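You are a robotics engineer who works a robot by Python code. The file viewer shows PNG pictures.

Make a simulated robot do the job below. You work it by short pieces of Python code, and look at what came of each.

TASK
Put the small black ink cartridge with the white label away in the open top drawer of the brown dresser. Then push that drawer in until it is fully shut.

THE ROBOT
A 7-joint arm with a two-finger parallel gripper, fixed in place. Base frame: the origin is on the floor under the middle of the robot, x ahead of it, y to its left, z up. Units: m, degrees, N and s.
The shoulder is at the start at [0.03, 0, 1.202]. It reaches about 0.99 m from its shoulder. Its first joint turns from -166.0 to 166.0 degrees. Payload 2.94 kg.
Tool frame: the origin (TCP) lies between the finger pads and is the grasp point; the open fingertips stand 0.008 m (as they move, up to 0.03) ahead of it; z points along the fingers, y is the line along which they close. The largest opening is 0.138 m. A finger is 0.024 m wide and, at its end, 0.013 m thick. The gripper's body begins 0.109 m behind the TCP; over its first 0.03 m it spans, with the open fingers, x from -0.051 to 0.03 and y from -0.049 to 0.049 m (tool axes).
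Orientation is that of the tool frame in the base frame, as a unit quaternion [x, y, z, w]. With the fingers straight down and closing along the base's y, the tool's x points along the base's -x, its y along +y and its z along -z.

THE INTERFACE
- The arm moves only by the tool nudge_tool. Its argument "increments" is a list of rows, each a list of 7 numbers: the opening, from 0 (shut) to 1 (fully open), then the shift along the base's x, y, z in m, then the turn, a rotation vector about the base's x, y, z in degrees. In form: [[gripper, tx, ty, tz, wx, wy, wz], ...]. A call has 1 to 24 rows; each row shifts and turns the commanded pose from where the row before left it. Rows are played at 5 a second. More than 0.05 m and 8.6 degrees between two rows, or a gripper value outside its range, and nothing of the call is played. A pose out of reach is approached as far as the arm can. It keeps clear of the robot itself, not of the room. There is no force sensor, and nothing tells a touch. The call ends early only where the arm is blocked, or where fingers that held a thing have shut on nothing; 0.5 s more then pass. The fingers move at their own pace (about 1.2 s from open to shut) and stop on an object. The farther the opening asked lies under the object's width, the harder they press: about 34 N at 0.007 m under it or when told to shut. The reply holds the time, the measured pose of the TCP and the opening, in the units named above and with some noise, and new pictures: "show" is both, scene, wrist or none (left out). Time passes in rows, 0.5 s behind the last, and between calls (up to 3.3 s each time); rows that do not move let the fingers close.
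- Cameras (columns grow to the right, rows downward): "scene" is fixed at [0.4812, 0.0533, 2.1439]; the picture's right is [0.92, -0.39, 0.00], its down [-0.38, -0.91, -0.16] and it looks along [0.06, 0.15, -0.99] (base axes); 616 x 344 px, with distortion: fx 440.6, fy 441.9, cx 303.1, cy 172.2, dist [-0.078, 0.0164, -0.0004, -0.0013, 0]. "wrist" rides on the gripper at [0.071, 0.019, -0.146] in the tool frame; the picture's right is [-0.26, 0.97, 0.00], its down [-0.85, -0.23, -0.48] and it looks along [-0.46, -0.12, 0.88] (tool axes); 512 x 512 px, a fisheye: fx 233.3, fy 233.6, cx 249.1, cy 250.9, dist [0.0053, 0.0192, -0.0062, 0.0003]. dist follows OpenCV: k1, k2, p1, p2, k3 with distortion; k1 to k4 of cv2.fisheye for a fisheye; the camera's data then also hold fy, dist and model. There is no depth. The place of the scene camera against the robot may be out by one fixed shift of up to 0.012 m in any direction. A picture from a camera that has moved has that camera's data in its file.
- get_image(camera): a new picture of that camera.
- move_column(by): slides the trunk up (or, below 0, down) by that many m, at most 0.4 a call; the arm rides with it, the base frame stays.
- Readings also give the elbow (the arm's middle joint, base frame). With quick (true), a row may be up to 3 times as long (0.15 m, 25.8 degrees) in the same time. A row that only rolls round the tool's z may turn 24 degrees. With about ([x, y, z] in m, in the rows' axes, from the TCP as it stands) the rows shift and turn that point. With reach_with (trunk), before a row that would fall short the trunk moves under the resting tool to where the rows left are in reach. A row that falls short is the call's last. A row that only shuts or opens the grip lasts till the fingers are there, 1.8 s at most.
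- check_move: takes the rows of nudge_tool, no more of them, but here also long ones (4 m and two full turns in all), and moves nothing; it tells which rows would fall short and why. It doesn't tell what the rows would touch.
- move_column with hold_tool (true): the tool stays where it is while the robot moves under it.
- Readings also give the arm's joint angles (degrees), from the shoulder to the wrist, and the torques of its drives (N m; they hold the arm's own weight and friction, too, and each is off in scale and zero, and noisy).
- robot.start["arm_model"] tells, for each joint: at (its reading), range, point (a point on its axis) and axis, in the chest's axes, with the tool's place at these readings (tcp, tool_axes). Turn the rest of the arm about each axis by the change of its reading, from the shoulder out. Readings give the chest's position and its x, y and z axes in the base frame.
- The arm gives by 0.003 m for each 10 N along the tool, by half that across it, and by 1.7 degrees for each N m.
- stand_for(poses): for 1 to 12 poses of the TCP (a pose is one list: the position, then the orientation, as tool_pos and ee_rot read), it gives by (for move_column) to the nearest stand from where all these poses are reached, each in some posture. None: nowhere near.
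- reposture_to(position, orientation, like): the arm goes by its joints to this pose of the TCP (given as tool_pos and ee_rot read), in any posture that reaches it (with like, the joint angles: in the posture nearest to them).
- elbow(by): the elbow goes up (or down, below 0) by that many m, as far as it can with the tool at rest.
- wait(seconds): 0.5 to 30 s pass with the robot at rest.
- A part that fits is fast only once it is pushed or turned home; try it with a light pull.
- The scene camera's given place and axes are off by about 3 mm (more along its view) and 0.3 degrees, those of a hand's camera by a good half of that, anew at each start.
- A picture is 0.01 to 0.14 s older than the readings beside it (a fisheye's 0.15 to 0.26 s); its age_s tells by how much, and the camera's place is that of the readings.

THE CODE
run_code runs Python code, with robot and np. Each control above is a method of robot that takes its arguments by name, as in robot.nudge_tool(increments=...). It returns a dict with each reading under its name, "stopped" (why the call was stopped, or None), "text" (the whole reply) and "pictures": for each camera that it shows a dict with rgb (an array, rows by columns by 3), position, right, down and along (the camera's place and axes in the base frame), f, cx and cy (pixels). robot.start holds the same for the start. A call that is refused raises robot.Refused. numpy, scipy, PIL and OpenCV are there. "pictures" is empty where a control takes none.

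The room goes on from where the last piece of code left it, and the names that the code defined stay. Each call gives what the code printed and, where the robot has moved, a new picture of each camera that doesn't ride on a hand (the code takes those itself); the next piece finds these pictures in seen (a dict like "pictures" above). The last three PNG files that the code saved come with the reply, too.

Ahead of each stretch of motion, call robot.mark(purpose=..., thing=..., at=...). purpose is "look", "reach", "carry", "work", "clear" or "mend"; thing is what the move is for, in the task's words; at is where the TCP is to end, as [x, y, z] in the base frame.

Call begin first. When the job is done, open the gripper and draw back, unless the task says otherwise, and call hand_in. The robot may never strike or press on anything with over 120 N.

Request:
begin()

```text
The code runs in /workdir/runs/start0.
time_s: 0.0
tool_pos: [0.2819, 0.2136, 1.4681]
ee_rot: [0.0, 1.0, 0.0, 0.0]
width: 0.1381
joint angles: [-39.0, -1.3, 1.1, 66.7, 0.0, 114.6, 40.1]
joint torques: [-0.52, -7.75, 0.12, -7.1, -0.01, -0.06, 0.0]
elbow: [0.0496, 0.0157, 1.5643]
trunk travel left (down, up): [-0.423, 0.031]
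chest position: [0.0001, 0.0003, 1.2016]
chest axes: [[1.0, 0.0002, 0.0], [-0.0002, 1.0, 0.0], [0.0, 0.0, 1.0]]
at 0 s; pictures: scene
```

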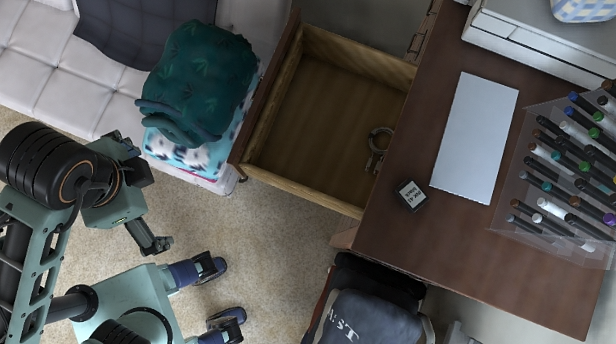

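```python
import numpy as np, cv2
from PIL import Image
s=robot.start
for k,v in s.items():
    if k!='pictures': print(k,v)
for k,v in s['pictures'].items():
    print(k,{a:b for a,b in v.items() if a!='rgb'})
r=robot.get_image(camera='scene'); sc=r['pictures']['scene']
r=robot.get_image(camera='wrist'); wr=r['pictures']['wrist']
print({a:b for a,b in wr.items() if a!='rgb'})
Image.fromarray(sc['rgb']).resize((616*3,344*3),Image.LANCZOS).save('s.png')
Image.fromarray(wr['rgb']).resize((1024,1024),Image.LANCZOS).save('w.png')
```

```text
stopped None
text time_s: 0.0
tool_pos: [0.2819, 0.2136, 1.4681]
ee_rot: [0.0, 1.0, 0.0, 0.0]
width: 0.1381
joint angles: [-39.0, -1.3, 1.1, 66.7, 0.0, 114.6, 40.1]
joint torques: [-0.52, -7.75, 0.12, -7.1, -0.01, -0.06, 0.0]
elbow: [0.0496, 0.0157, 1.5643]
trunk travel left (down, up): [-0.423, 0.031]
chest position: [0.0001, 0.0003, 1.2016]
chest axes: [[1.0, 0.0002, 0.0], [-0.0002, 1.0, 0.0], [0.0, 0.0, 1.0]]
time_s 0.0
tool_pos [0.2819, 0.2136, 1.4681]
ee_rot [0.0, 1.0, 0.0, 0.0]
width 0.1381
joint angles [-39.0, -1.3, 1.1, 66.7, 0.0, 114.6, 40.1]
joint torques [-0.52, -7.75, 0.12, -7.1, -0.01, -0.06, 0.0]
elbow [0.0496, 0.0157, 1.5643]
trunk travel left (down, up) [-0.423, 0.031]
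chest position [0.0001, 0.0003, 1.2016]
chest axes [[1.0, 0.0002, 0.0], [-0.0002, 1.0, 0.0], [0.0, 0.0, 1.0]]
arm_model {'at': [-38.99, -1.27, 1.11, 66.65, 0.02, 114.61, 40.1], 'range': [[-164.0, 164.0], [-84.0, 118.0], [-147.0, 147.0], [2.0, 147.0], [-164.0, 164.0], [-115.0, 115.0], [-172.0, 172.0]], 'point': [[0.03, 0.0, -0.14], [0.03, 0.0, 0.0], [0.0282, -0.0015, 0.108], [0.05, 0.017, 0.3607], [0.117, 0.0735, 0.4384], [0.2824, 0.2129, 0.5375], [0.2825, 0.2129, 0.4675]], 'axis': [[0.0, 0.0, -1.0], [-0.6292, 0.7773, 0.0], [-0.0172, -0.0139, 0.9998], [-0.6441, 0.7649, -0.0004], [0.6953, 0.5857, 0.4165], [-0.6442, 0.7648, 0.0], [0.0001, 0.0, -1.0]], 'slides': [False, False, False, False, False, False, False], 'tcp': [0.2825, 0.2129, 0.2655], 'tool_axes': [[-1.0, -0.0001, -0.0001], [-0.0001, 1.0, 0.0], [0.0001, 0.0, -1.0]]}
scene {'position': array([0.4812, 0.0533, 2.1439]), 'right': array([ 0.921 , -0.3896,  0.    ]), 'down': array([-0.3847, -0.9092, -0.159 ]), 'along': array([ 0.062 ,  0.1465, -0.9873]), 'f': 440.6, 'cx': 303.1, 'cy': 172.2, 'fy': 441.9, 'dist': array([-0.078 ,  0.0164, -0.0004, -0.0013,  0.    ]), 'model': 'radial', 'age_s': 0.044}
wrist {'position': array([0.212 , 0.2324, 1.6139]), 'right': array([0.2612, 0.9652, 0.0017]), 'down': array([ 0.8489, -0.2306,  0.4757]), 'along': array([ 0.4595, -0.1228, -0.8797]), 'f': 233.3, 'cx': 249.1, 'cy': 250.9, 'fy': 233.6, 'dist': array([ 0.0053,  0.0192, -0.0062,  0.0003]), 'model': 'fisheye', 'age_s': 0.177}
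{'position': array([0.212 , 0.2324, 1.6139]), 'right': array([0.2612, 0.9652, 0.0017]), 'down': array([ 0.8489, -0.2306,  0.4757]), 'along': array([ 0.4595, -0.1228, -0.8797]), 'f': 233.3, 'cx': 249.1, 'cy': 250.9, 'fy': 233.6, 'dist': array([ 0.0053,  0.0192, -0.0062,  0.0003]), 'model': 'fisheye', 'age_s': 0.177}
at 0 s; pictures: s.png, w.png
```

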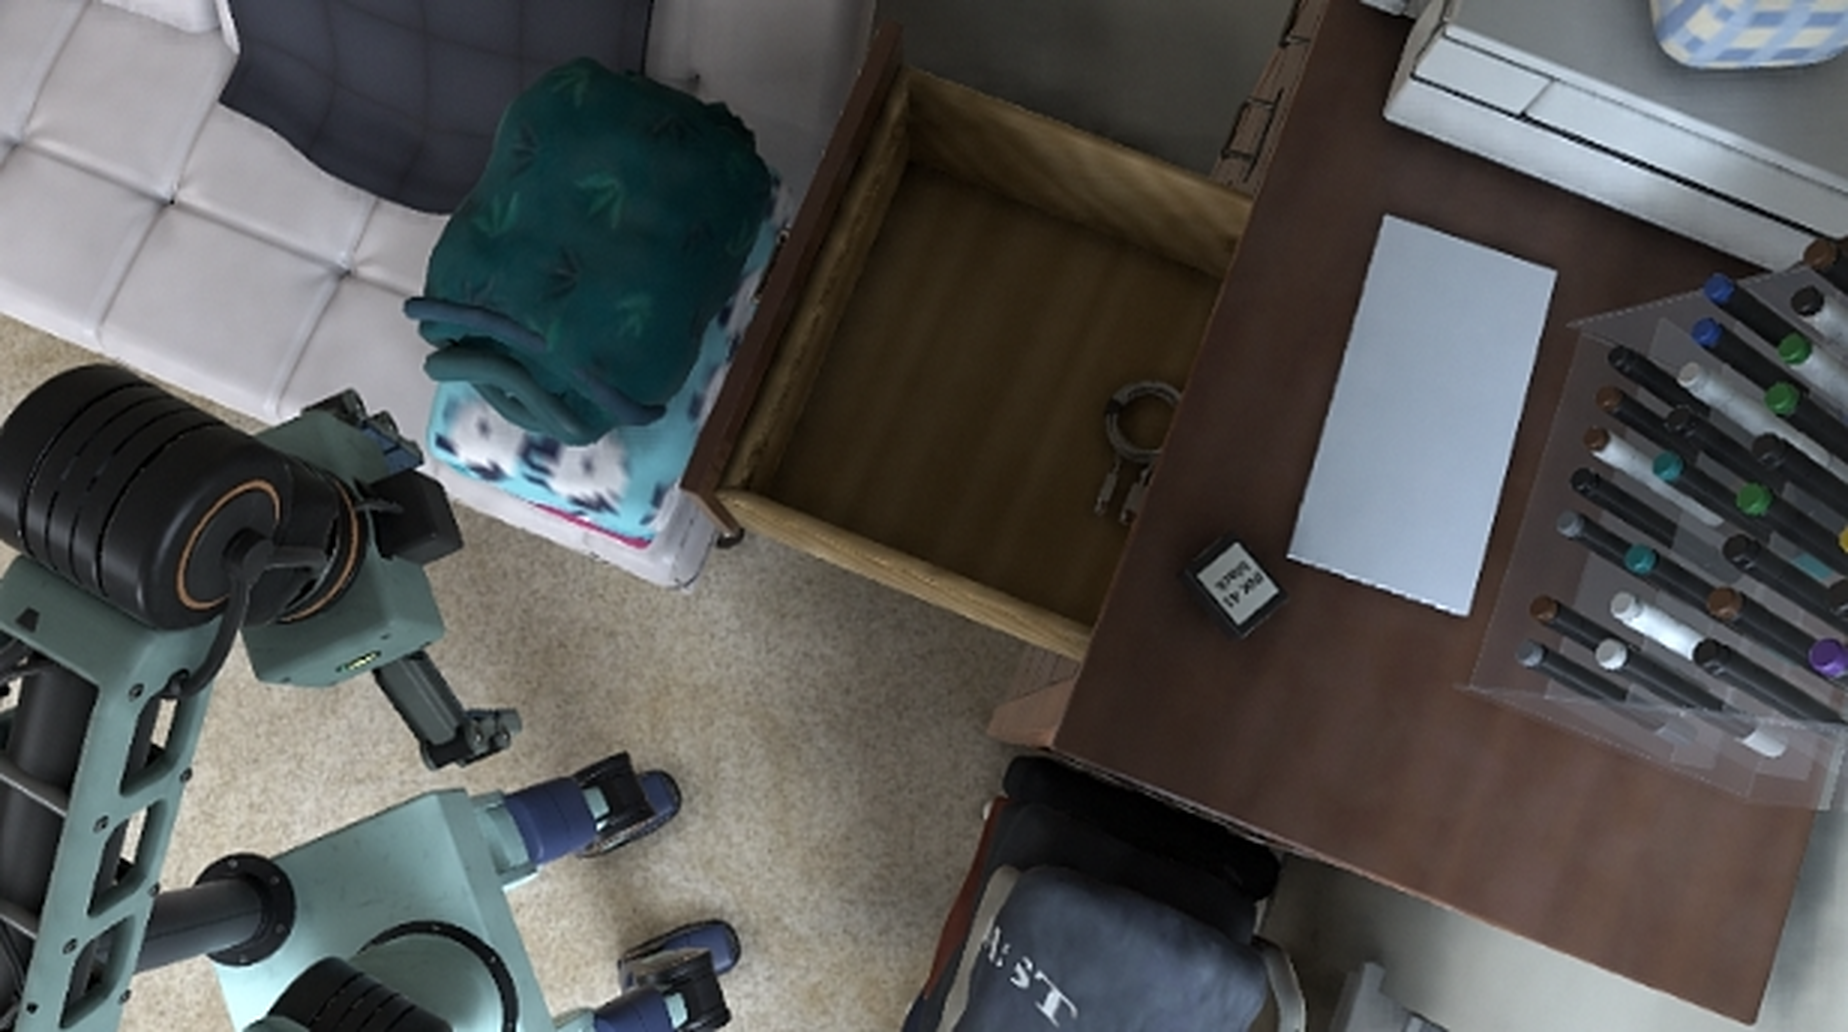

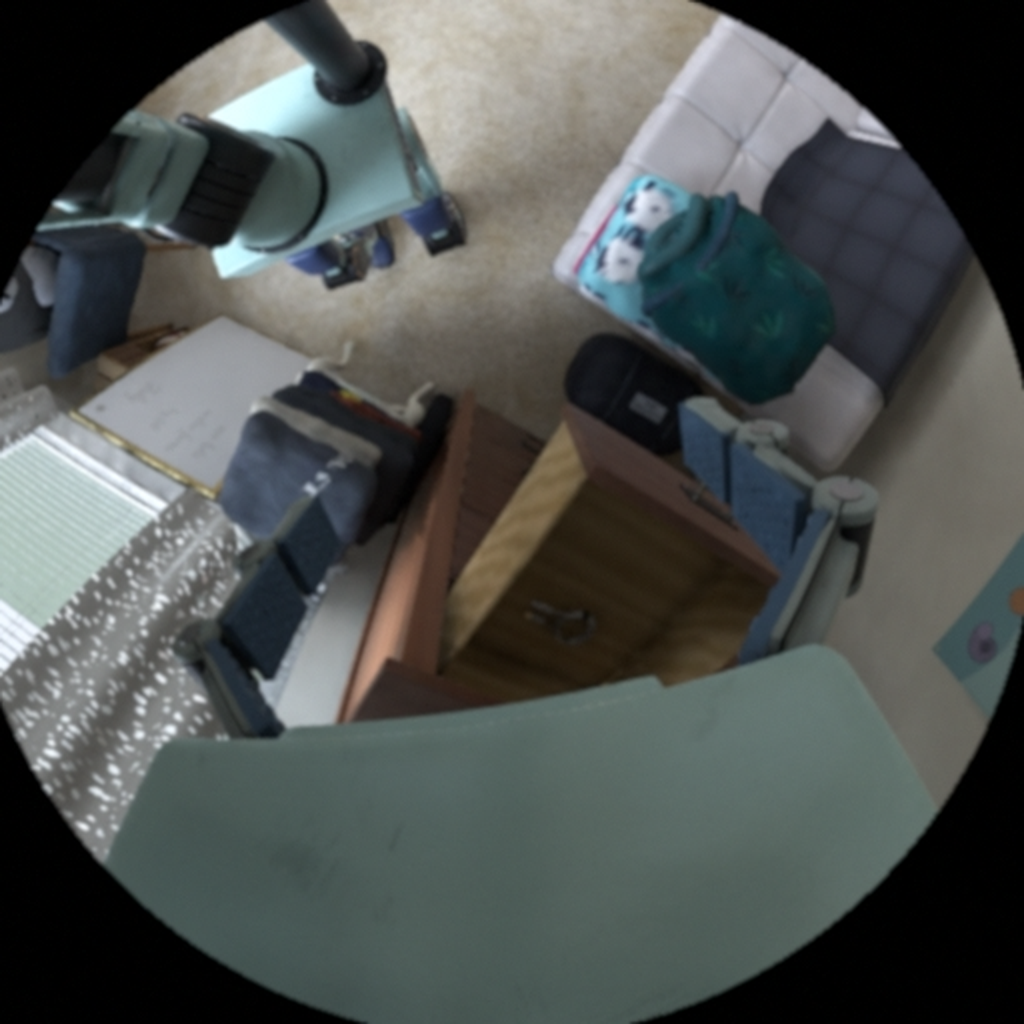

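```python
def ray(c,u,v):
    K=np.array([[c['f'],0,c['cx']],[0,c['fy'],c['cy']],[0,0,1.]])
    p=np.array([[[u,v]]],float)
    if c['model']=='fisheye':
        x=(u-c['cx'])/c['f']; y=(v-c['cy'])/c['fy']; rd=np.hypot(x,y); th=rd;k=c['dist']
        for i in range(30):
            th=rd/(1+k[0]*th**2+k[1]*th**4+k[2]*th**6+k[3]*th**8)
        d=np.array([np.sin(th)*x/rd,np.sin(th)*y/rd,np.cos(th)])
    else:
        n=cv2.undistortPoints(p,K,np.array(c['dist']))[0,0]; d=np.array([n[0],n[1],1])
    d=d[0]*c['right']+d[1]*c['down']+d[2]*c['along']
    return np.array(c['position']),d/np.linalg.norm(d)
def proj(c,P):
    q=np.array(P,float)-c['position']; x,y,z=q@c['right'],q@c['down'],q@c['along']
    if c['model']=='fisheye':
        r=np.hypot(x,y); th=np.arctan2(r,z);k=c['dist']
        rd=th*(1+k[0]*th**2+k[1]*th**4+k[2]*th**6+k[3]*th**8)
        return np.array([c['cx']+c['f']*rd*x/r,c['cy']+c['fy']*rd*y/r])
    K=np.array([[c['f'],0,c['cx']],[0,c['fy'],c['cy']],[0,0,1.]])
    return cv2.projectPoints(np.array([[x,y,z]]),np.zeros(3),np.zeros(3),K,np.array(c['dist']))[0][0,0]
def atz(c,u,v,z):
    o,d=ray(c,u,v); return o+d*(z-o[2])/d[2]
def tri(*obs):
    A=np.zeros((3,3));b=np.zeros(3);rs=[]
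    for c,u,v in obs:
        o,d=ray(c,u,v); M=np.eye(3)-np.outer(d,d);A+=M;b+=M@o;rs.append((o,M))
    P=np.linalg.solve(A,b)
    return P,[round(float(np.linalg.norm(M@(P-o))),4) for o,M in rs]
def crop(c,x0,y0,x1,y1,s,fn,gam=1.0,pts=None,step=10):
    im=c['rgb'][y0:y1,x0:x1].astype(float)/255
    im=(im**gam*255).astype(np.uint8)
    im=cv2.resize(im,None,fx=s,fy=s,interpolation=cv2.INTER_CUBIC)
    for x in range((x0+step-1)//step*step,x1,step):
        X=int((x-x0+.5)*s); cv2.line(im,(X,0),(X,8),(255,255,0),1); cv2.putText(im,str(x),(X-12,20),0,.38,(255,255,0),1)
    for y in range((y0+step-1)//step*step,y1,step):
        Y=int((y-y0+.5)*s); cv2.line(im,(0,Y),(8,Y),(255,255,0),1); cv2.putText(im,str(y),(10,Y+4),0,.38,(255,255,0),1)
    if pts is not None:
        for p in pts:
            cv2.circle(im,(int((p[0]-x0+.5)*s),int((p[1]-y0+.5)*s)),3,(255,0,0),1)
    Image.fromarray(im).save(fn)
np.set_printoptions(precision=4,suppress=True)
sc0,wr0=sc,wr
def avg(cam,n=8):
    ps=[robot.get_image(camera=cam)['pictures'][cam] for i in range(n)]
    c=dict(ps[-1]); c['rgb']=np.mean([p['rgb'].astype(float) for p in ps],0).round().astype(np.uint8)
    for k in ['position','right','down','along']: c[k]=np.mean([p[k] for p in ps],0)
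    return c
crop(wr0,160,180,400,380,5,'w.png',.7)
crop(sc0,215,0,455,270,5,'s.png',.7)
crop(sc0,380,165,445,225,16,'s2.png',.6,step=5)
```

```text
at 0 s; pictures: w.png, s.png, s2.png
```

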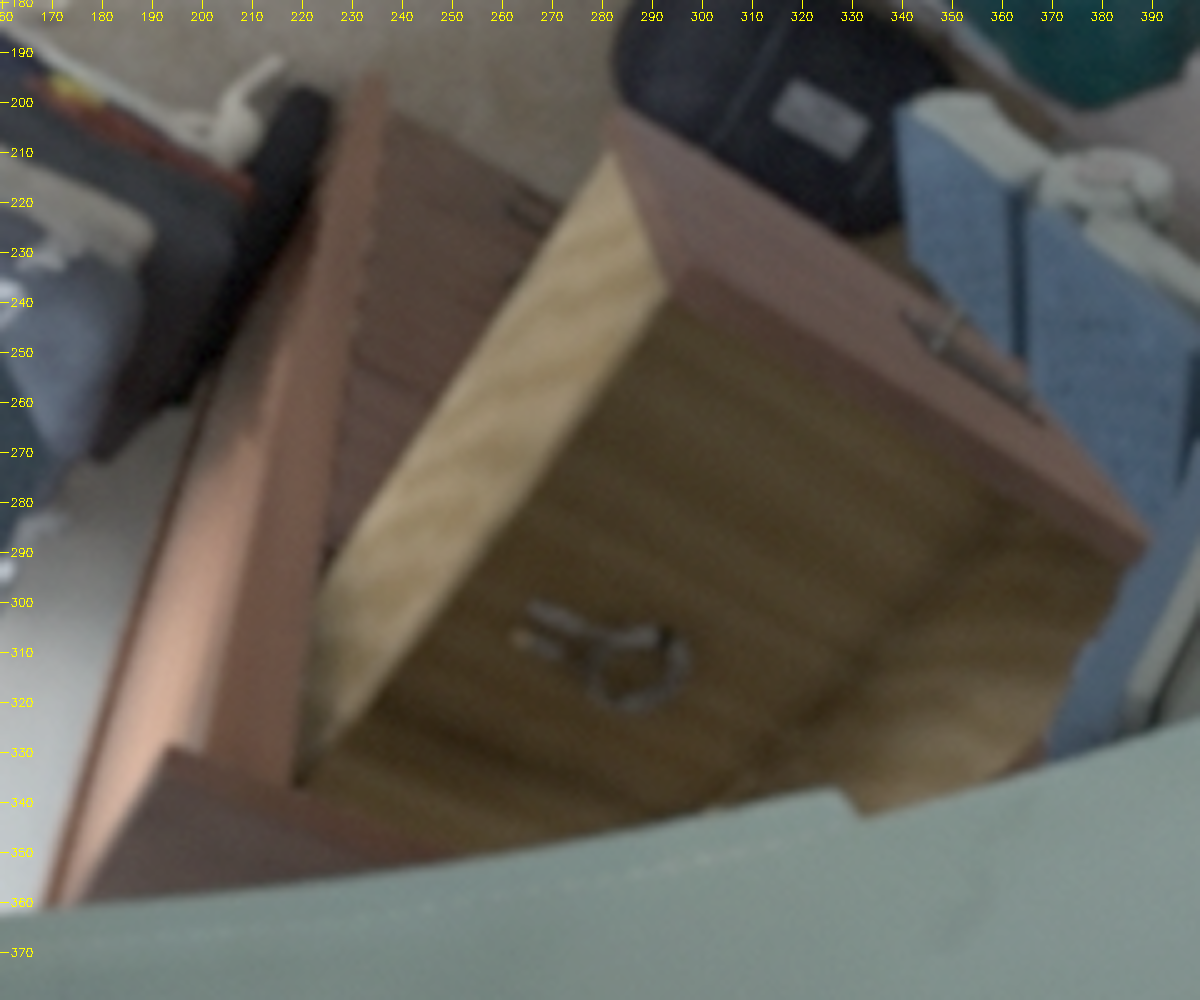

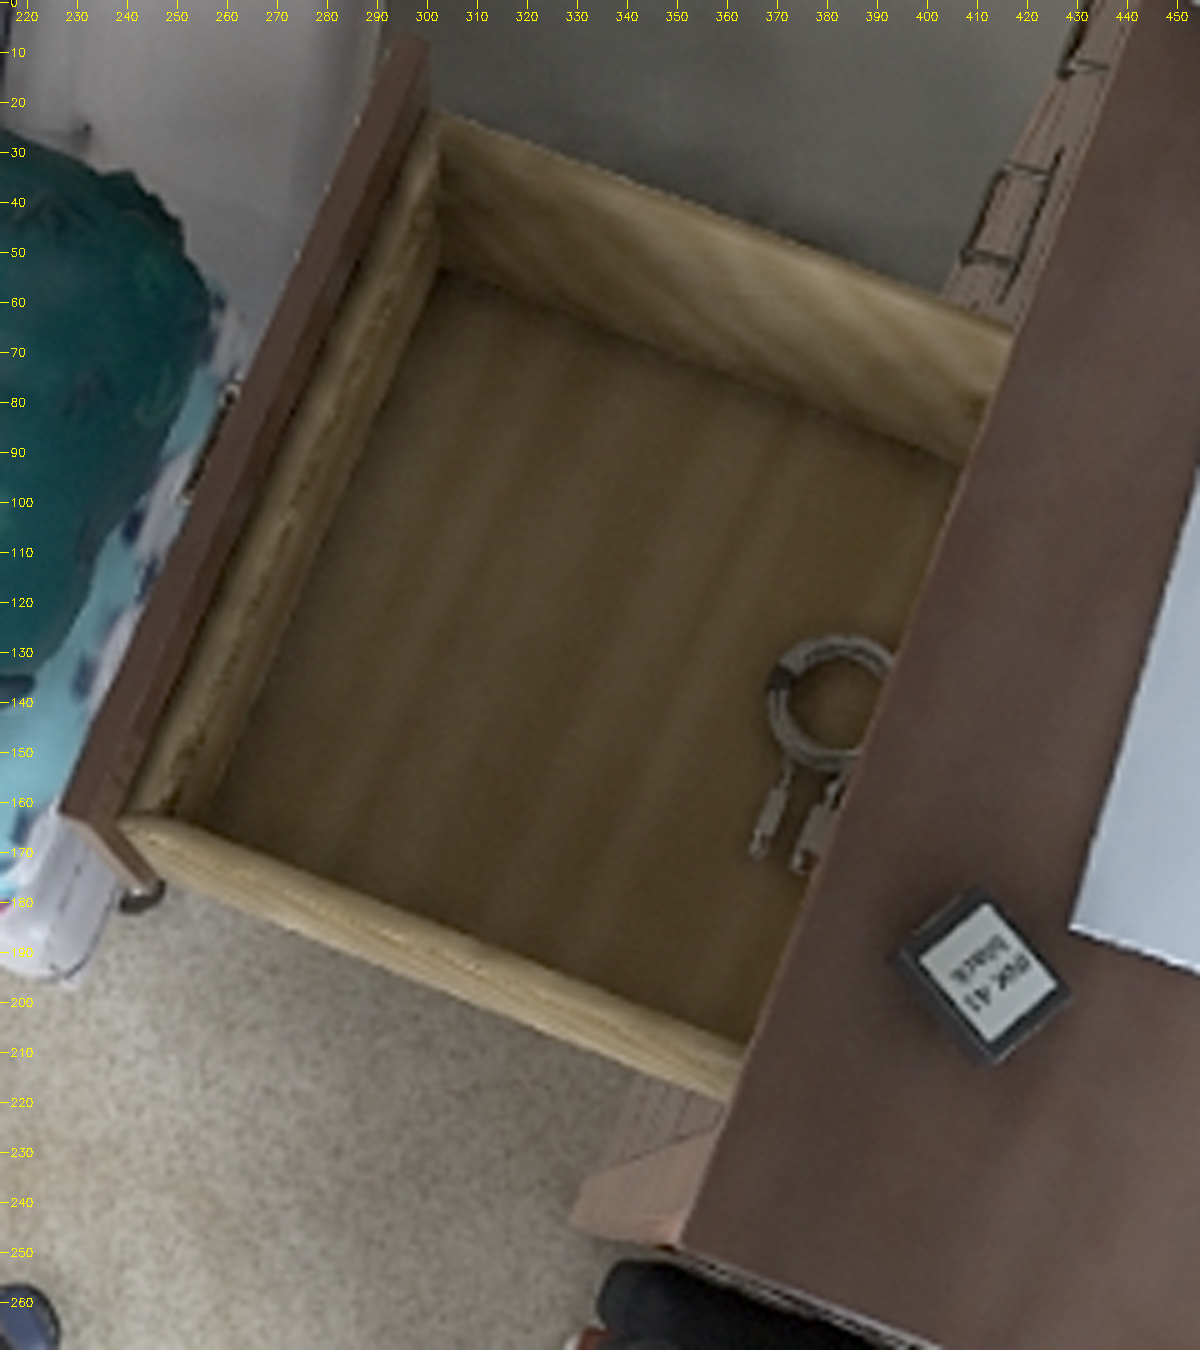

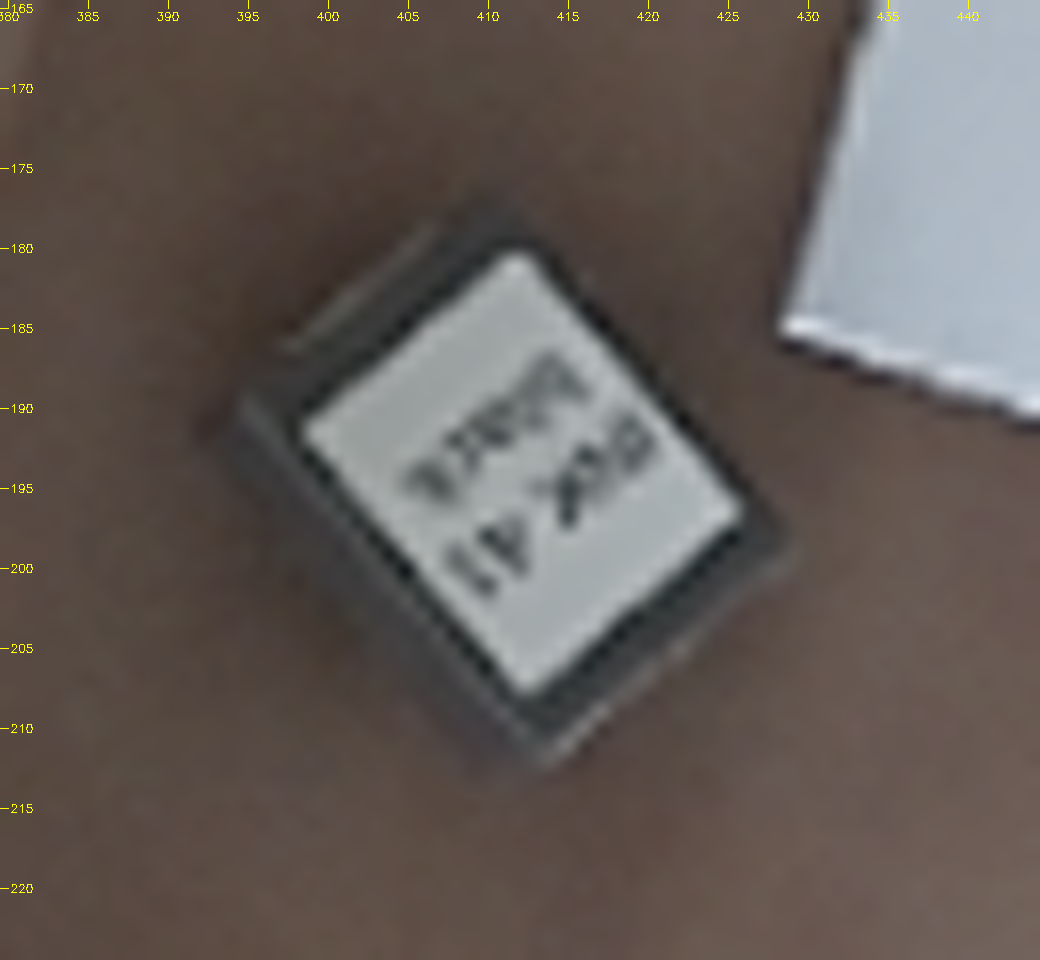

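```python
pairs={'dresser top corner':((350.5,249),(193,329)),
'front outer top near':((227,162),(297,232)),
'front outer top far':((294.5,7),(390,287)),
'front inner top far':((300,9),(387,293)),
'front bottom near':((243,178),(283.5,200)),
'cable band':((370.5,135.5),(292.5,307)),
'plug1':((366,170.5),(265.5,300.5)),
'plug2':((374.5,173),(262.5,307)),
'leg foot':((329,243.5),(231,195)),
'floor far front corner':((303,54),(358,283)),
}
for k,(a,b) in pairs.items():
    print(k,*tri((sc0,*a),(wr0,*b)))
```

```text
dresser top corner [0.5636 0.0051 1.2536] [0.0008, 0.0008]
front outer top near [0.3989 0.2729 1.2271] [0.0006, 0.0006]
front outer top far [0.6851 0.5589 1.1475] [0.0257, 0.0257]
front inner top far [0.6923 0.5421 1.1607] [0.0255, 0.0255]
front bottom near [0.4029 0.2743 1.0015] [0.0044, 0.0044]
cable band [0.7458 0.2361 1.0491] [0.0002, 0.0002]
plug1 [0.6986 0.1573 1.043 ] [0.0012, 0.0012]
plug2 [0.7139 0.1428 1.0533] [0.0006, 0.0006]
leg foot [ 0.5951 -0.0001 -0.0271] [0.0035, 0.0035]
floor far front corner [0.6593 0.4568 1.1183] [0.0195, 0.0195]
at 0 s; pictures: none, as the robot has not moved
```

```python
zt=1.254
for k,(u,v,z) in {'front outer near':(227,162,1.227),'front outer far':(294.5,7,1.227),'front inner near':(234,164,1.227),'front inner far':(300,9,1.227),
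 'top corner':(350.5,249,zt),'top edge mid':(400,120,zt),'top edge far':(442,0,zt),'top back corner':(586,340,zt),
 'floor far front':(303,54,1.04),'floor far back':(407,94,1.04),'floor near front':(255,160,1.04),
 'side near top f':(240,163,1.2),'side near top b':(364,209,1.2),'side far top f':(302,22,1.2),'side far top b':(417,66,1.2),
 'lab1':(411.8,179.8,zt+.025),'lab2':(426.2,196.3,zt+.025),'lab3':(412.3,208.2,zt+.025),'lab4':(398,191.5,zt+.025),
 'c1':(410.5,176,zt+.025),'c2':(429.5,199,zt+.025),'c3':(413.5,212.5,zt+.025),'c4':(394.3,189.5,zt+.025),
 'paper1':(428.5,185.5,zt),'paper2':(489,205,zt),'paper3':(519,90,zt),'paper4':(462,71,zt),
 'handle1':(262,76,1.12),'handle2':(252,99,1.12),
 'rack':(489,229,zt+.03),'rack2':(523,108,zt+.03)}.items():
    print(k,atz(sc0,u,v,z))
```

```text
front outer near [0.3988 0.2723 1.227 ]
front outer far [0.6684 0.5453 1.227 ]
front inner near [0.4109 0.2625 1.227 ]
front inner far [0.678  0.5359 1.227 ]
top corner [0.5639 0.0058 1.254 ]
top edge mid [0.7673 0.2079 1.254 ]
top edge far [0.9737 0.4216 1.254 ]
top back corner [ 0.9287 -0.3504  1.254 ]
floor far front [0.6744 0.5103 1.04  ]
floor far back [0.8834 0.3019 1.04  ]
floor near front [0.4498 0.2938 1.04  ]
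side near top f [0.4217 0.2656 1.2   ]
side near top b [0.6298 0.069  1.2   ]
side far top f [0.6752 0.5179 1.2   ]
side far top b [0.8753 0.3173 1.2   ]
lab1 [0.7292 0.0831 1.279 ]
lab2 [0.7418 0.0419 1.279 ]
lab3 [0.7062 0.0315 1.279 ]
lab4 [0.6938 0.0727 1.279 ]
c1 [0.73  0.091 1.279]
c2 [0.7456 0.0344 1.279 ]
c3 [0.7048 0.0229 1.279 ]
c4 [0.6887 0.0792 1.279 ]
paper1 [0.7632 0.0597 1.254 ]
paper2 [ 0.8622 -0.0261  1.254 ]
paper3 [1.0364 0.1686 1.254 ]
paper4 [0.9389 0.2547 1.254 ]
handle1 [0.5456 0.4635 1.12  ]
handle2 [0.5013 0.4186 1.12  ]
rack [ 0.8283 -0.0658  1.284 ]
rack2 [1.0071 0.1269 1.284 ]
at 0 s; pictures: none, as the robot has not moved
```

```python
from scipy.spatial.transform import Rotation as Rot, Slerp
R0=Rot.from_quat([0,1,0,0])
def ori(yaw,tilt):
    return Rot.from_euler('z',yaw,degrees=True)*Rot.from_euler('y',-tilt,degrees=True)*R0
cmd={'p':np.array([0.2822,0.2133,1.4677]),'R':R0,'g':1.0}
def rows_to(wps):
    p,R=cmd['p'],cmd['R'];out=[]
    for q,Q,g in wps:
        out.append([g,*(np.array(q)-p),*(Q*R.inv()).as_rotvec(degrees=True)]);p,R=np.array(q),Q
    return [[float(x) for x in r] for r in out]
for tilt in [10,15,18,22,26]:
    Q=ori(15.8,tilt); z=Q.apply([0,0,1])
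    tip=np.array([0.72,0.058,zt+0.008]); G=tip-0.028*z
    H=G-0.08*z
    print(tilt,z,G,H); print(robot.check_move(increments=rows_to([(H,Q,.7),(G,Q,.7),(G+[-.02,0.02,.06],Q,.7)]))['text'])
```

```text
10 [ 0.1671  0.0473 -0.9848] [0.7153 0.0567 1.2896] [0.702  0.0529 1.3684]
would fall short: row 1, 2, 3 (row 1: joint 6 at its end (1 is at the shoulder); short by 0.101 m and 4.0 degrees; no clear posture reaches the last pose from here; it does with the tool turned by [8.0, -29.0, 0.0] degrees about the base axes; with reach_with the robot looks for a place from which the rows are in reach)
15 [ 0.249   0.0705 -0.9659] [0.713 0.056 1.289] [0.6931 0.0504 1.3663]
would fall short: row 1, 2, 3 (row 1: the arm is stretched; short by 0.041 m and 2.0 degrees; no clear posture reaches the last pose from here; it does with the tool turned by [4.0, -14.0, 0.0] degrees about the base axes; with reach_with the robot looks for a place from which the rows are in reach)
18 [ 0.2973  0.0841 -0.9511] [0.7117 0.0556 1.2886] [0.6879 0.0489 1.3647]
every row is in reach
22 [ 0.3605  0.102  -0.9272] [0.7099 0.0551 1.288 ] [0.6811 0.047  1.3621]
every row is in reach
26 [ 0.4218  0.1194 -0.8988] [0.7082 0.0547 1.2872] [0.6744 0.0451 1.3591]
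every row is in reach
at 0 s; pictures: scene
```

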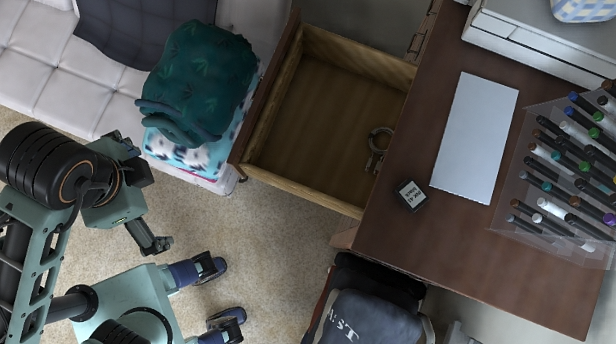

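```python
C=np.array([0.564,0.0055,0]); a=np.radians(45.4); e=np.array([np.cos(a),np.sin(a),0]); n=np.array([-e[1],e[0],0]); Z=np.array([0,0,1.])
def D(ee,nn,z): return C+ee*e+nn*n+z*Z
def toD(P): P=np.array(P)-C; return np.array([P@e,P@n,P[2]])
Q=ori(15.8,23); z=Q.apply(Z); G=np.array([0.72,0.058,zt+0.008])-0.028*z; H=G-0.08*z
Qd=ori(35,23)
for yaw,tilt,ep in [(-44.6,50,.265),(-44.6,40,.265),(-35,45,.265),(-44.6,45,.2)]:
    Qp=ori(yaw,tilt); zp=Qp.apply(Z)
    wps=[(H,Q,.7),(G,Q,.7),(G+[-.02,0.02,.05],Q,.4),(D(.27,.15,1.32),Qd,.4),(D(.29,.15,1.075),Qd,.4),(D(.26,.17,1.30),Qd,.4),
         (D(ep,.37,1.30),ori(yaw+15,tilt-10),0),(D(ep,.33,1.195)-.03*zp,Qp,0),(D(ep,-.01,1.195)-.03*zp,Qp,0)]
    print(yaw,tilt,ep,robot.check_move(increments=rows_to(wps))['text'])
```

```text
-44.6 50 0.265 every row is in reach
-44.6 40 0.265 every row is in reach
-35 45 0.265 every row is in reach
-44.6 45 0.2 every row is in reach
at 0 s; pictures: scene
```

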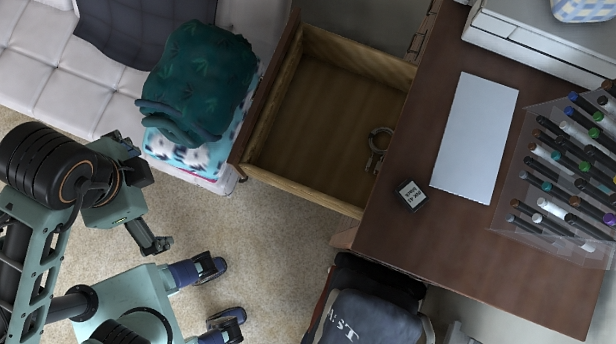

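```python
from scipy.interpolate import PchipInterpolator
def plan(wps,v=0.035,w=6.0,N=None):
    P=np.array([cmd['p']]+[np.array(x[0],float) for x in wps]); Rs=[cmd['R']]+[x[1] for x in wps]; Gs=[cmd['g']]+[x[2] for x in wps]
    t=[0]
    for i in range(1,len(P)):
        t.append(t[-1]+max(np.linalg.norm(P[i]-P[i-1])/v,np.degrees((Rs[i]*Rs[i-1].inv()).magnitude())/w,1e-3))
    t=np.array(t)
    if N is None: N=int(np.ceil(t[-1]))+2
    wt=np.ones(N)
    if N>=5: wt[0]=wt[-1]=.35; wt[1]=wt[-2]=.75
    elif N>=3: wt[0]=wt[-1]=.6
    ts=np.minimum(np.cumsum(wt)/wt.sum()*t[-1],t[-1])
    f=PchipInterpolator(t,P); sl=Slerp(t,Rot.concatenate(Rs))
    return [(f(x),sl(x),float(np.interp(x,t,Gs))) for x in ts]
log=[]
def play(pts,**kw):
    rows=rows_to(pts)
    r=robot.nudge_tool(increments=rows,**kw)
    print(r['text']); log.append(r)
    if r['stopped'] is None:
        cmd.update(p=np.array(pts[-1][0]),R=pts[-1][1],g=pts[-1][2])
    else:
        cmd.update(p=np.array(r['tool_pos']),R=Rot.from_quat(r['ee_rot']),g=pts[-1][2])
    print('cmd',cmd['p'],'err',np.array(r['tool_pos'])-cmd['p'],(Rot.from_quat(r['ee_rot'])*cmd['R'].inv()).as_rotvec(degrees=True))
    return r
g_open=0.088/0.138
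pts=plan([((cmd['p']+H)/2+[0,0,0.0],ori(8,16),.8),(H,Q,g_open)])
ck=robot.check_move(increments=rows_to(pts))['text'];print(len(pts),ck)
if ck.startswith('every'):
    robot.mark(purpose='reach',thing='small black ink cartridge',at=[float(x) for x in G])
    r=play(pts)
    wr1=avg('wrist',3); sc1=avg('scene',3)
    Image.fromarray(wr1['rgb']).resize((1024,1024),Image.LANCZOS).save('w.png')
    Image.fromarray(sc1['rgb']).resize((616*3,344*3),Image.LANCZOS).save('s.png')
```

```text
15 every row is in reach
time_s: 3.5
tool_pos: [0.6798, 0.047, 1.3617]
ee_rot: [-0.134, 0.971, 0.028, 0.195]
width: 0.0874
joint angles: [-6.6, 32.5, -10.7, 42.8, 12.3, 83.3, -16.0]
joint torques: [-0.71, -18.41, -0.87, -8.56, 0.07, -0.79, 0.07]
elbow: [0.2497, 0.0192, 1.4901]
joints allow a turn about the tool's z of: [200.0, -160.0]
trunk travel left (down, up): [-0.423, 0.031]
chest position: [0.0001, 0.0004, 1.2016]
chest axes: [[1.0, 0.0, 0.0], [0.0, 1.0, -0.0001], [0.0, 0.0001, 1.0]]
cmd [0.6794 0.0465 1.3614] err [0.0004 0.0005 0.0003] [ 0.0426  0.2953 -0.0607]
at 4 s; pictures: scene, w.png, s.png
```

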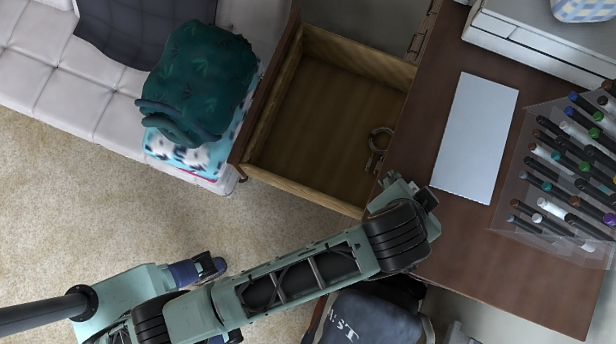

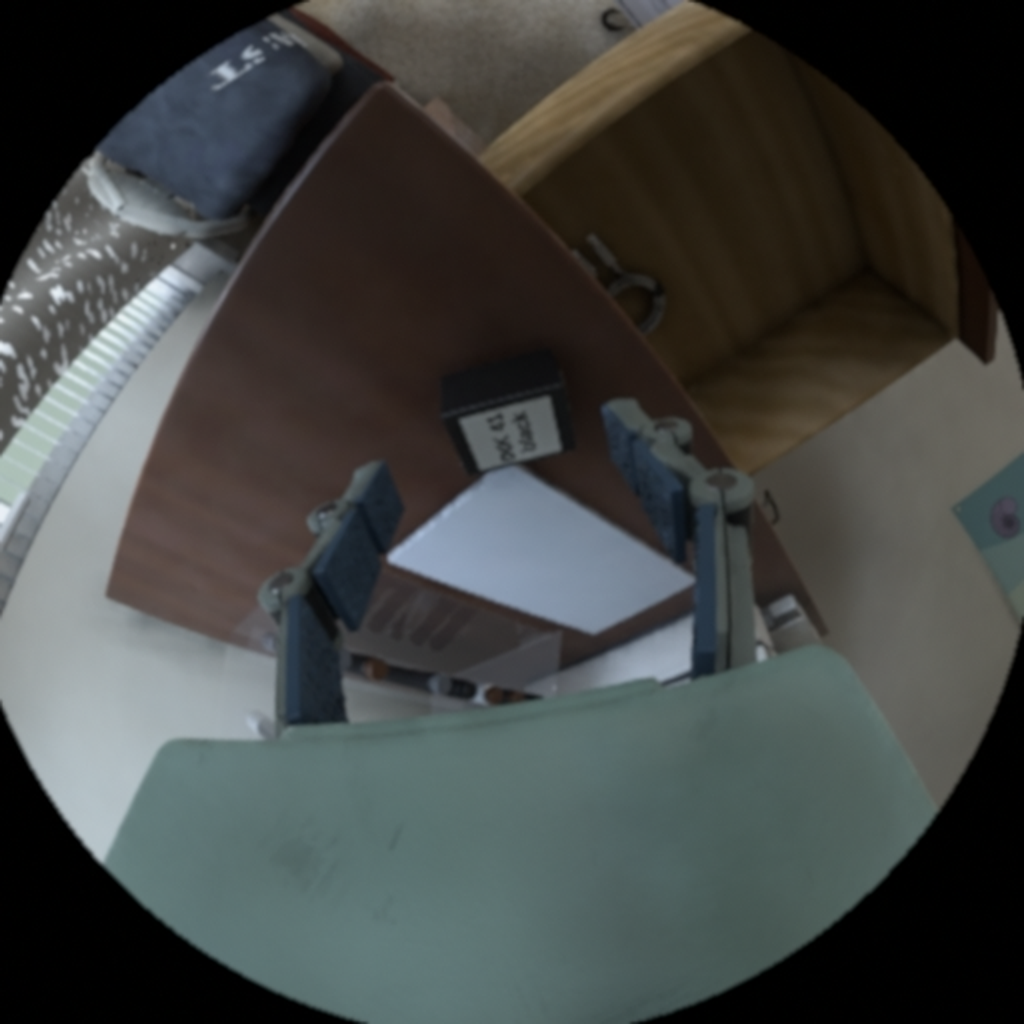

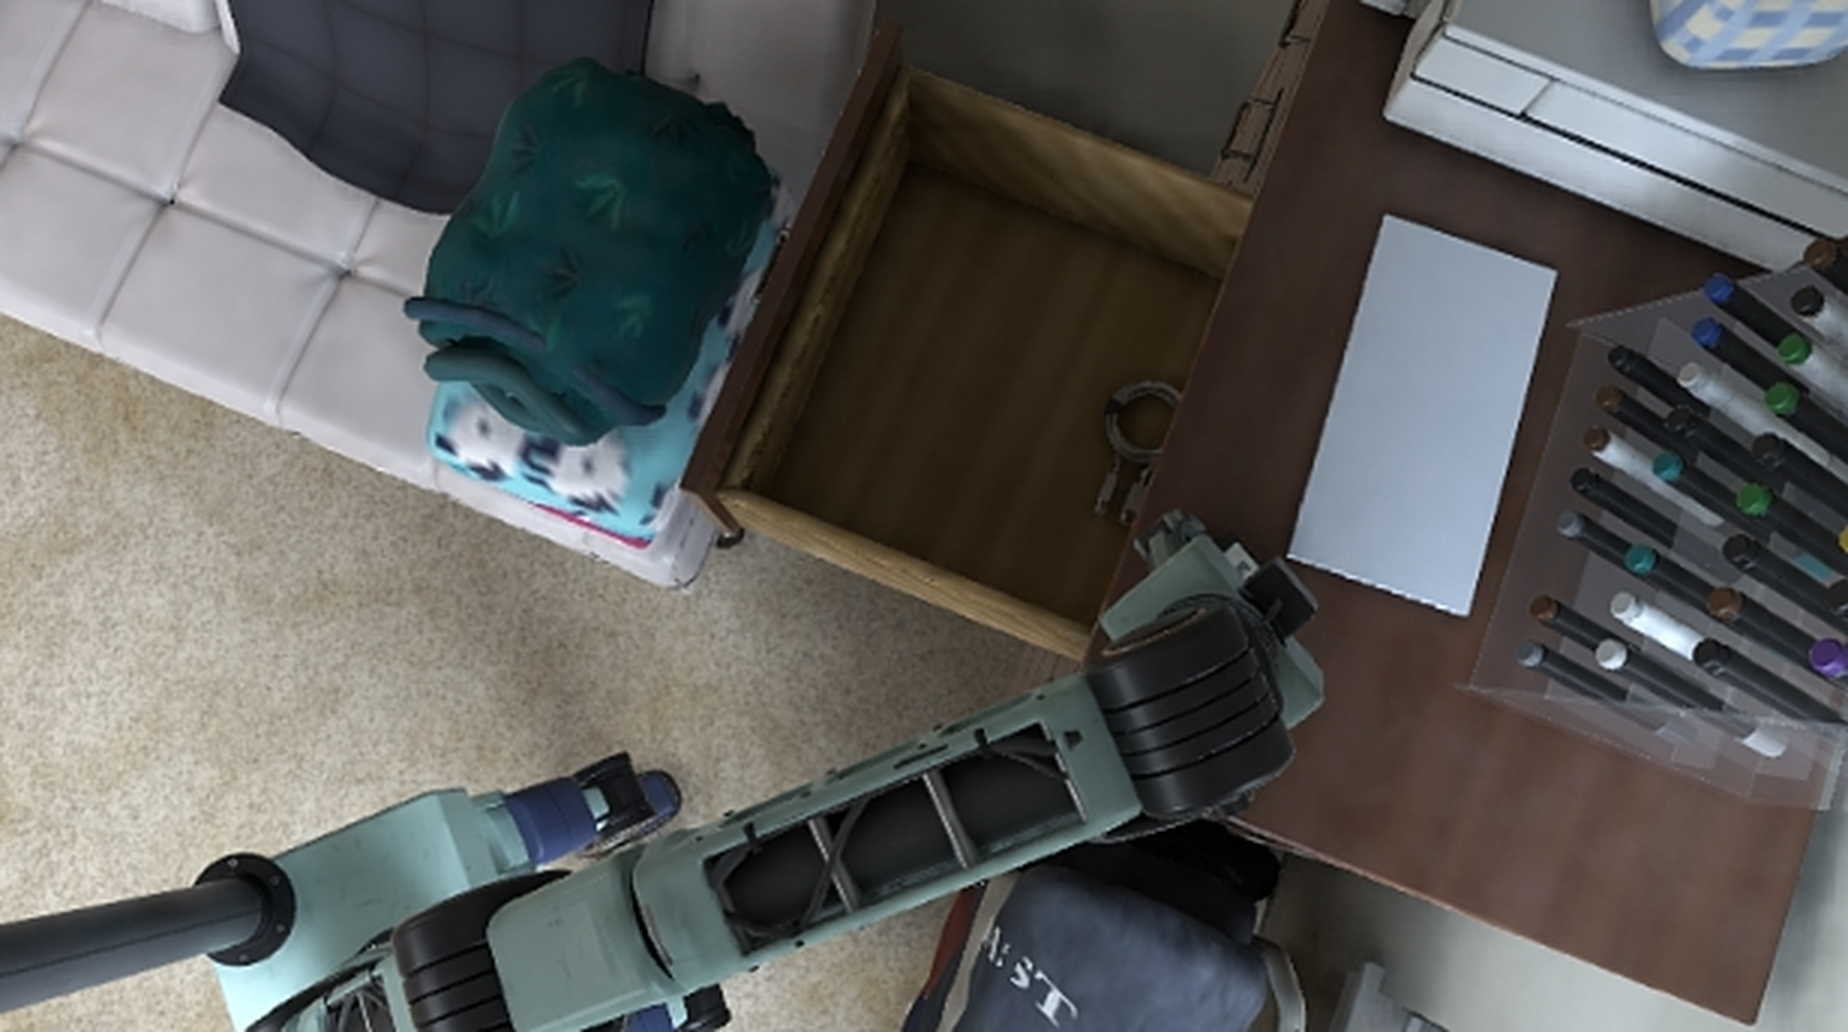

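```python
crop(wr1,160,160,340,300,7,'w.png',.55)
crop(wr1,170,10,350,180,6,'w2.png',.6)
crop(wr1,320,90,512,330,5,'w3.png',.6)
```

```text
at 4 s; pictures: w.png, w2.png, w3.png
```

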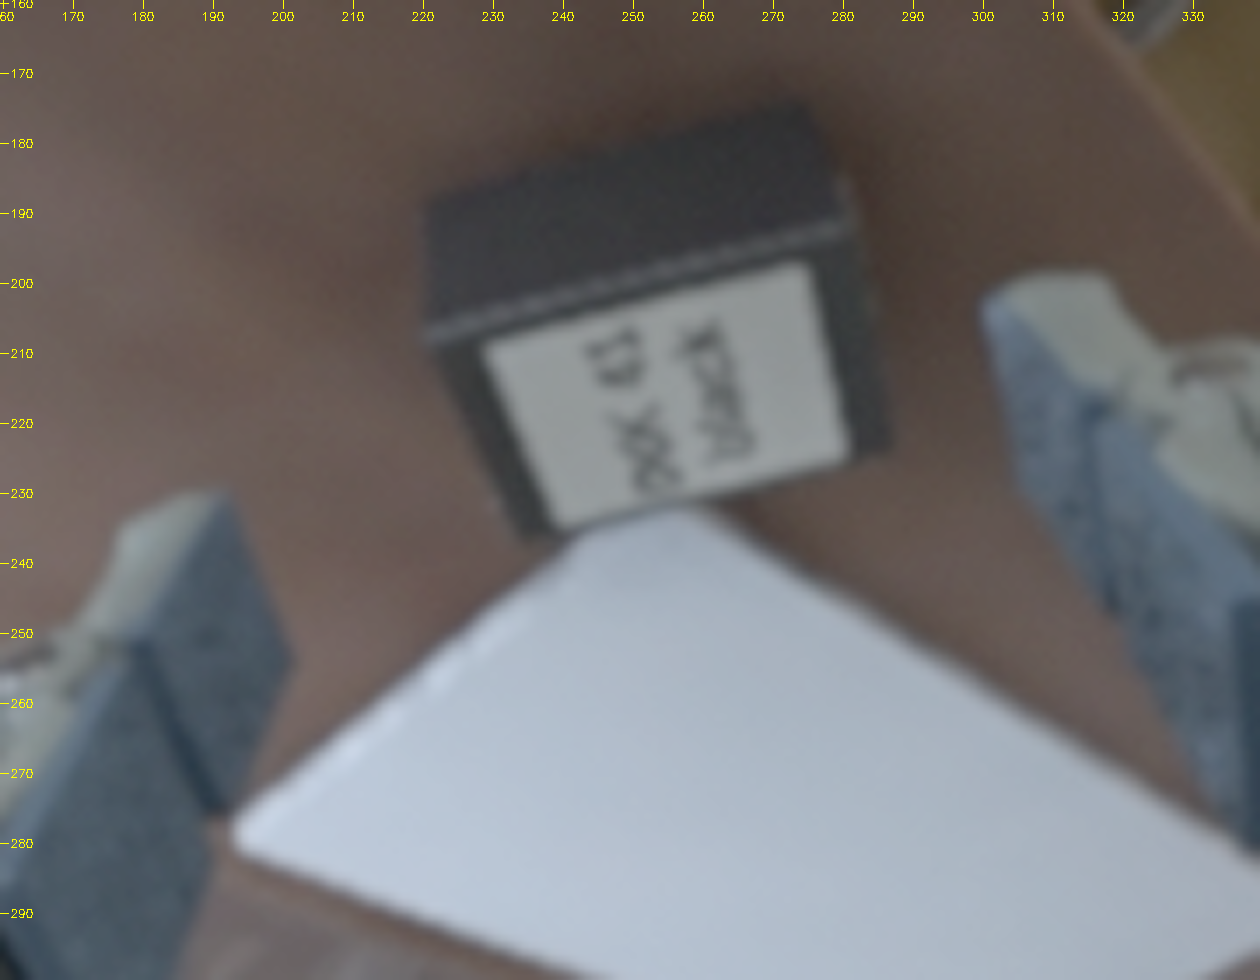

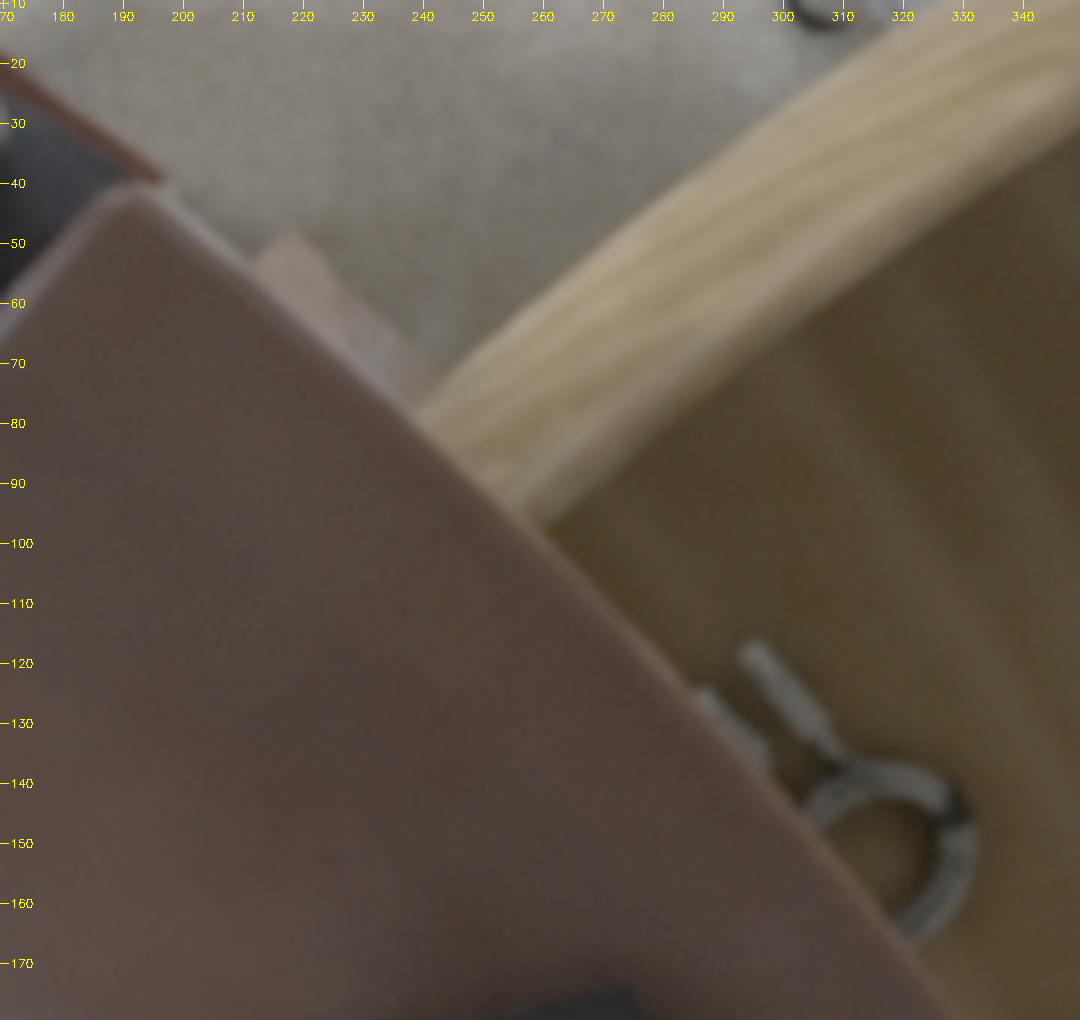

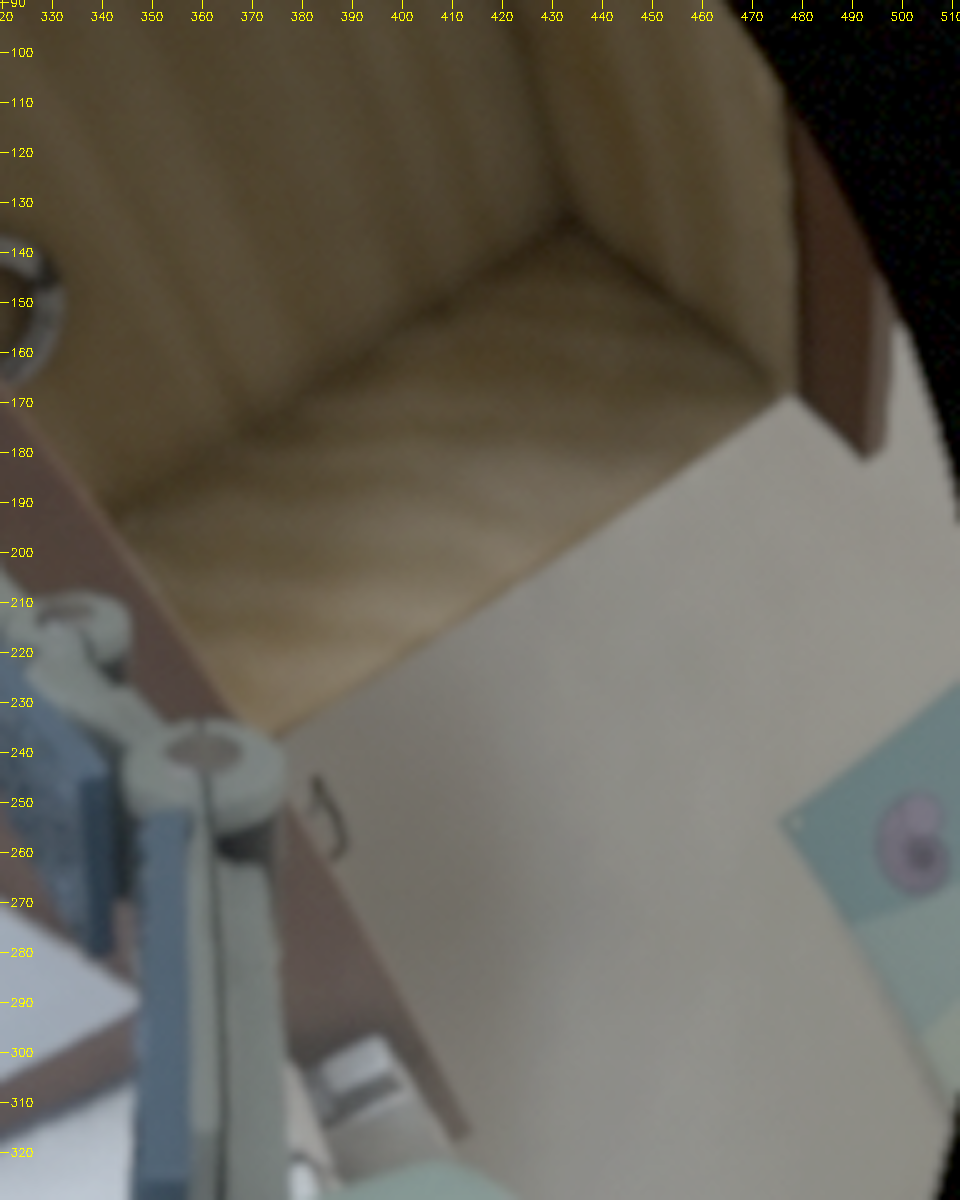

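```python
F={'lab1':[(sc0,411.8,179.8),(wr1,281.3,225)],
'lab2':[(sc0,426.2,196.3),(wr1,239,235.5)],
'lab3':[(sc0,412.3,208.2),(wr1,228.3,208.7)],
'lab4':[(sc0,398,191.5),(wr1,274.8,196.8)],
'paper2':[(sc0,489,205),(wr1,192.5,280)],
'paper3':[(sc0,518.7,90),(wr1,296.5,316.5)],
'paper4':[(sc0,461.7,71),(wr1,348.5,289.5)],
'corner':[(sc0,350.5,249),(wr0,193,329),(wr1,191.5,39)],
'backcorner':[(sc0,585.5,340.5),(wr1,53,297)],
'band':[(sc0,370.5,135.5),(wr0,292.5,307),(wr1,329,144.5)],
'plug1':[(sc0,366,170.5),(wr0,265.5,300.5),(wr1,294,117)],
'floorcorner':[(sc0,303,54),(wr1,433.5,133)],
'frontfar':[(sc0,300,9),(wr1,493,182)],
'sidefartop':[(sc0,301,21.5),(wr1,478,168)],
}
for k,o in F.items():
    P,res=tri(*o); print(k,P,res,toD(P))
    if len(o)==3: print('   wrist only',*tri(*o[1:]),' s+w1',*tri(o[0],o[2]))
for z_ in [1.25,1.254,1.258]:
    print(z_,atz(wr1,220.5,188.5,z_),atz(wr1,274,174,z_))
# fingertips in tool frame
def to_tool(c,u,v,axis,val,p,R):
    o,d=ray(c,u,v); o=R.inv().apply(o-p); d=R.inv().apply(d); return o+d*(val-o[axis])/d[axis]
pm=np.array(r['tool_pos']);Rm=Rot.from_quat(r['ee_rot'])
for u,v,s_ in [(191.5,230,-1),(201.5,254,-1),(299.5,202,1),(305,228,1)]:
    print(to_tool(wr1,u,v,1,s_*0.0437,pm,Rm))
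```

```text
lab1 [0.7209 0.0845 1.3043] [0.0025, 0.0025] [ 0.1664 -0.0562  1.3043]
lab2 [0.7349 0.0433 1.3016] [0.0011, 0.0011] [ 0.1469 -0.0951  1.3016]
lab3 [0.7012 0.0332 1.2977] [0.0013, 0.0013] [ 0.1161 -0.0782  1.2977]
lab4 [0.687  0.0745 1.3019] [0.0026, 0.0026] [ 0.1355 -0.0391  1.3019]
paper2 [ 0.853  -0.0245  1.2755] [0.0003, 0.0003] [ 0.1816 -0.2268  1.2755]
paper3 [1.0187 0.1669 1.2805] [0.0016, 0.0016] [ 0.4342 -0.2104  1.2805]
paper4 [0.9226 0.2516 1.2806] [0.0033, 0.0033] [ 0.427  -0.0825  1.2806]
corner [0.5582 0.0079 1.2596] [0.0055, 0.0007, 0.005] [-0.0024  0.0058  1.2596]
   wrist only [0.5537 0.0102 1.2631] [0.0003, 0.0003]  s+w1 [0.5565 0.0125 1.317 ] [0.0037, 0.0037]
backcorner [ 0.9182 -0.3473  1.2666] [0.0035, 0.0035] [-0.0025 -0.4999  1.2666]
band [0.7401 0.237  1.0577] [0.0043, 0.0019, 0.0042] [0.2885 0.0372 1.0577]
   wrist only [0.735  0.2371 1.0624] [0.0016, 0.0016]  s+w1 [0.7381 0.2348 1.0665] [0.0039, 0.0039]
plug1 [0.6924 0.159  1.0513] [0.0051, 0.002, 0.005] [0.1994 0.0164 1.0513]
   wrist only [0.6854 0.159  1.0588] [0.0009, 0.0009]  s+w1 [0.6929 0.1599 1.0514] [0.005, 0.005]
floorcorner [0.6667 0.4989 1.068 ] [0.0028, 0.0028] [0.4234 0.2733 1.068 ]
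frontfar [0.671  0.5266 1.2451] [0.003, 0.003] [0.4462 0.2897 1.2451]
sidefartop [0.6697 0.5186 1.2032] [0.0032, 0.0032] [0.4396 0.285  1.2032]
1.25 [0.7105 0.0272 1.25  ] [0.6934 0.0865 1.25  ]
1.254 [0.7077 0.0273 1.254 ] [0.6909 0.0855 1.254 ]
1.258 [0.7049 0.0274 1.258 ] [0.6885 0.0846 1.258 ]
[ 0.013  -0.0437  0.0218]
[-0.0098 -0.0437  0.0224]
[0.0109 0.0437 0.0288]
[-0.0104  0.0437  0.0251]
at 4 s; pictures: none, as the robot has not moved
```

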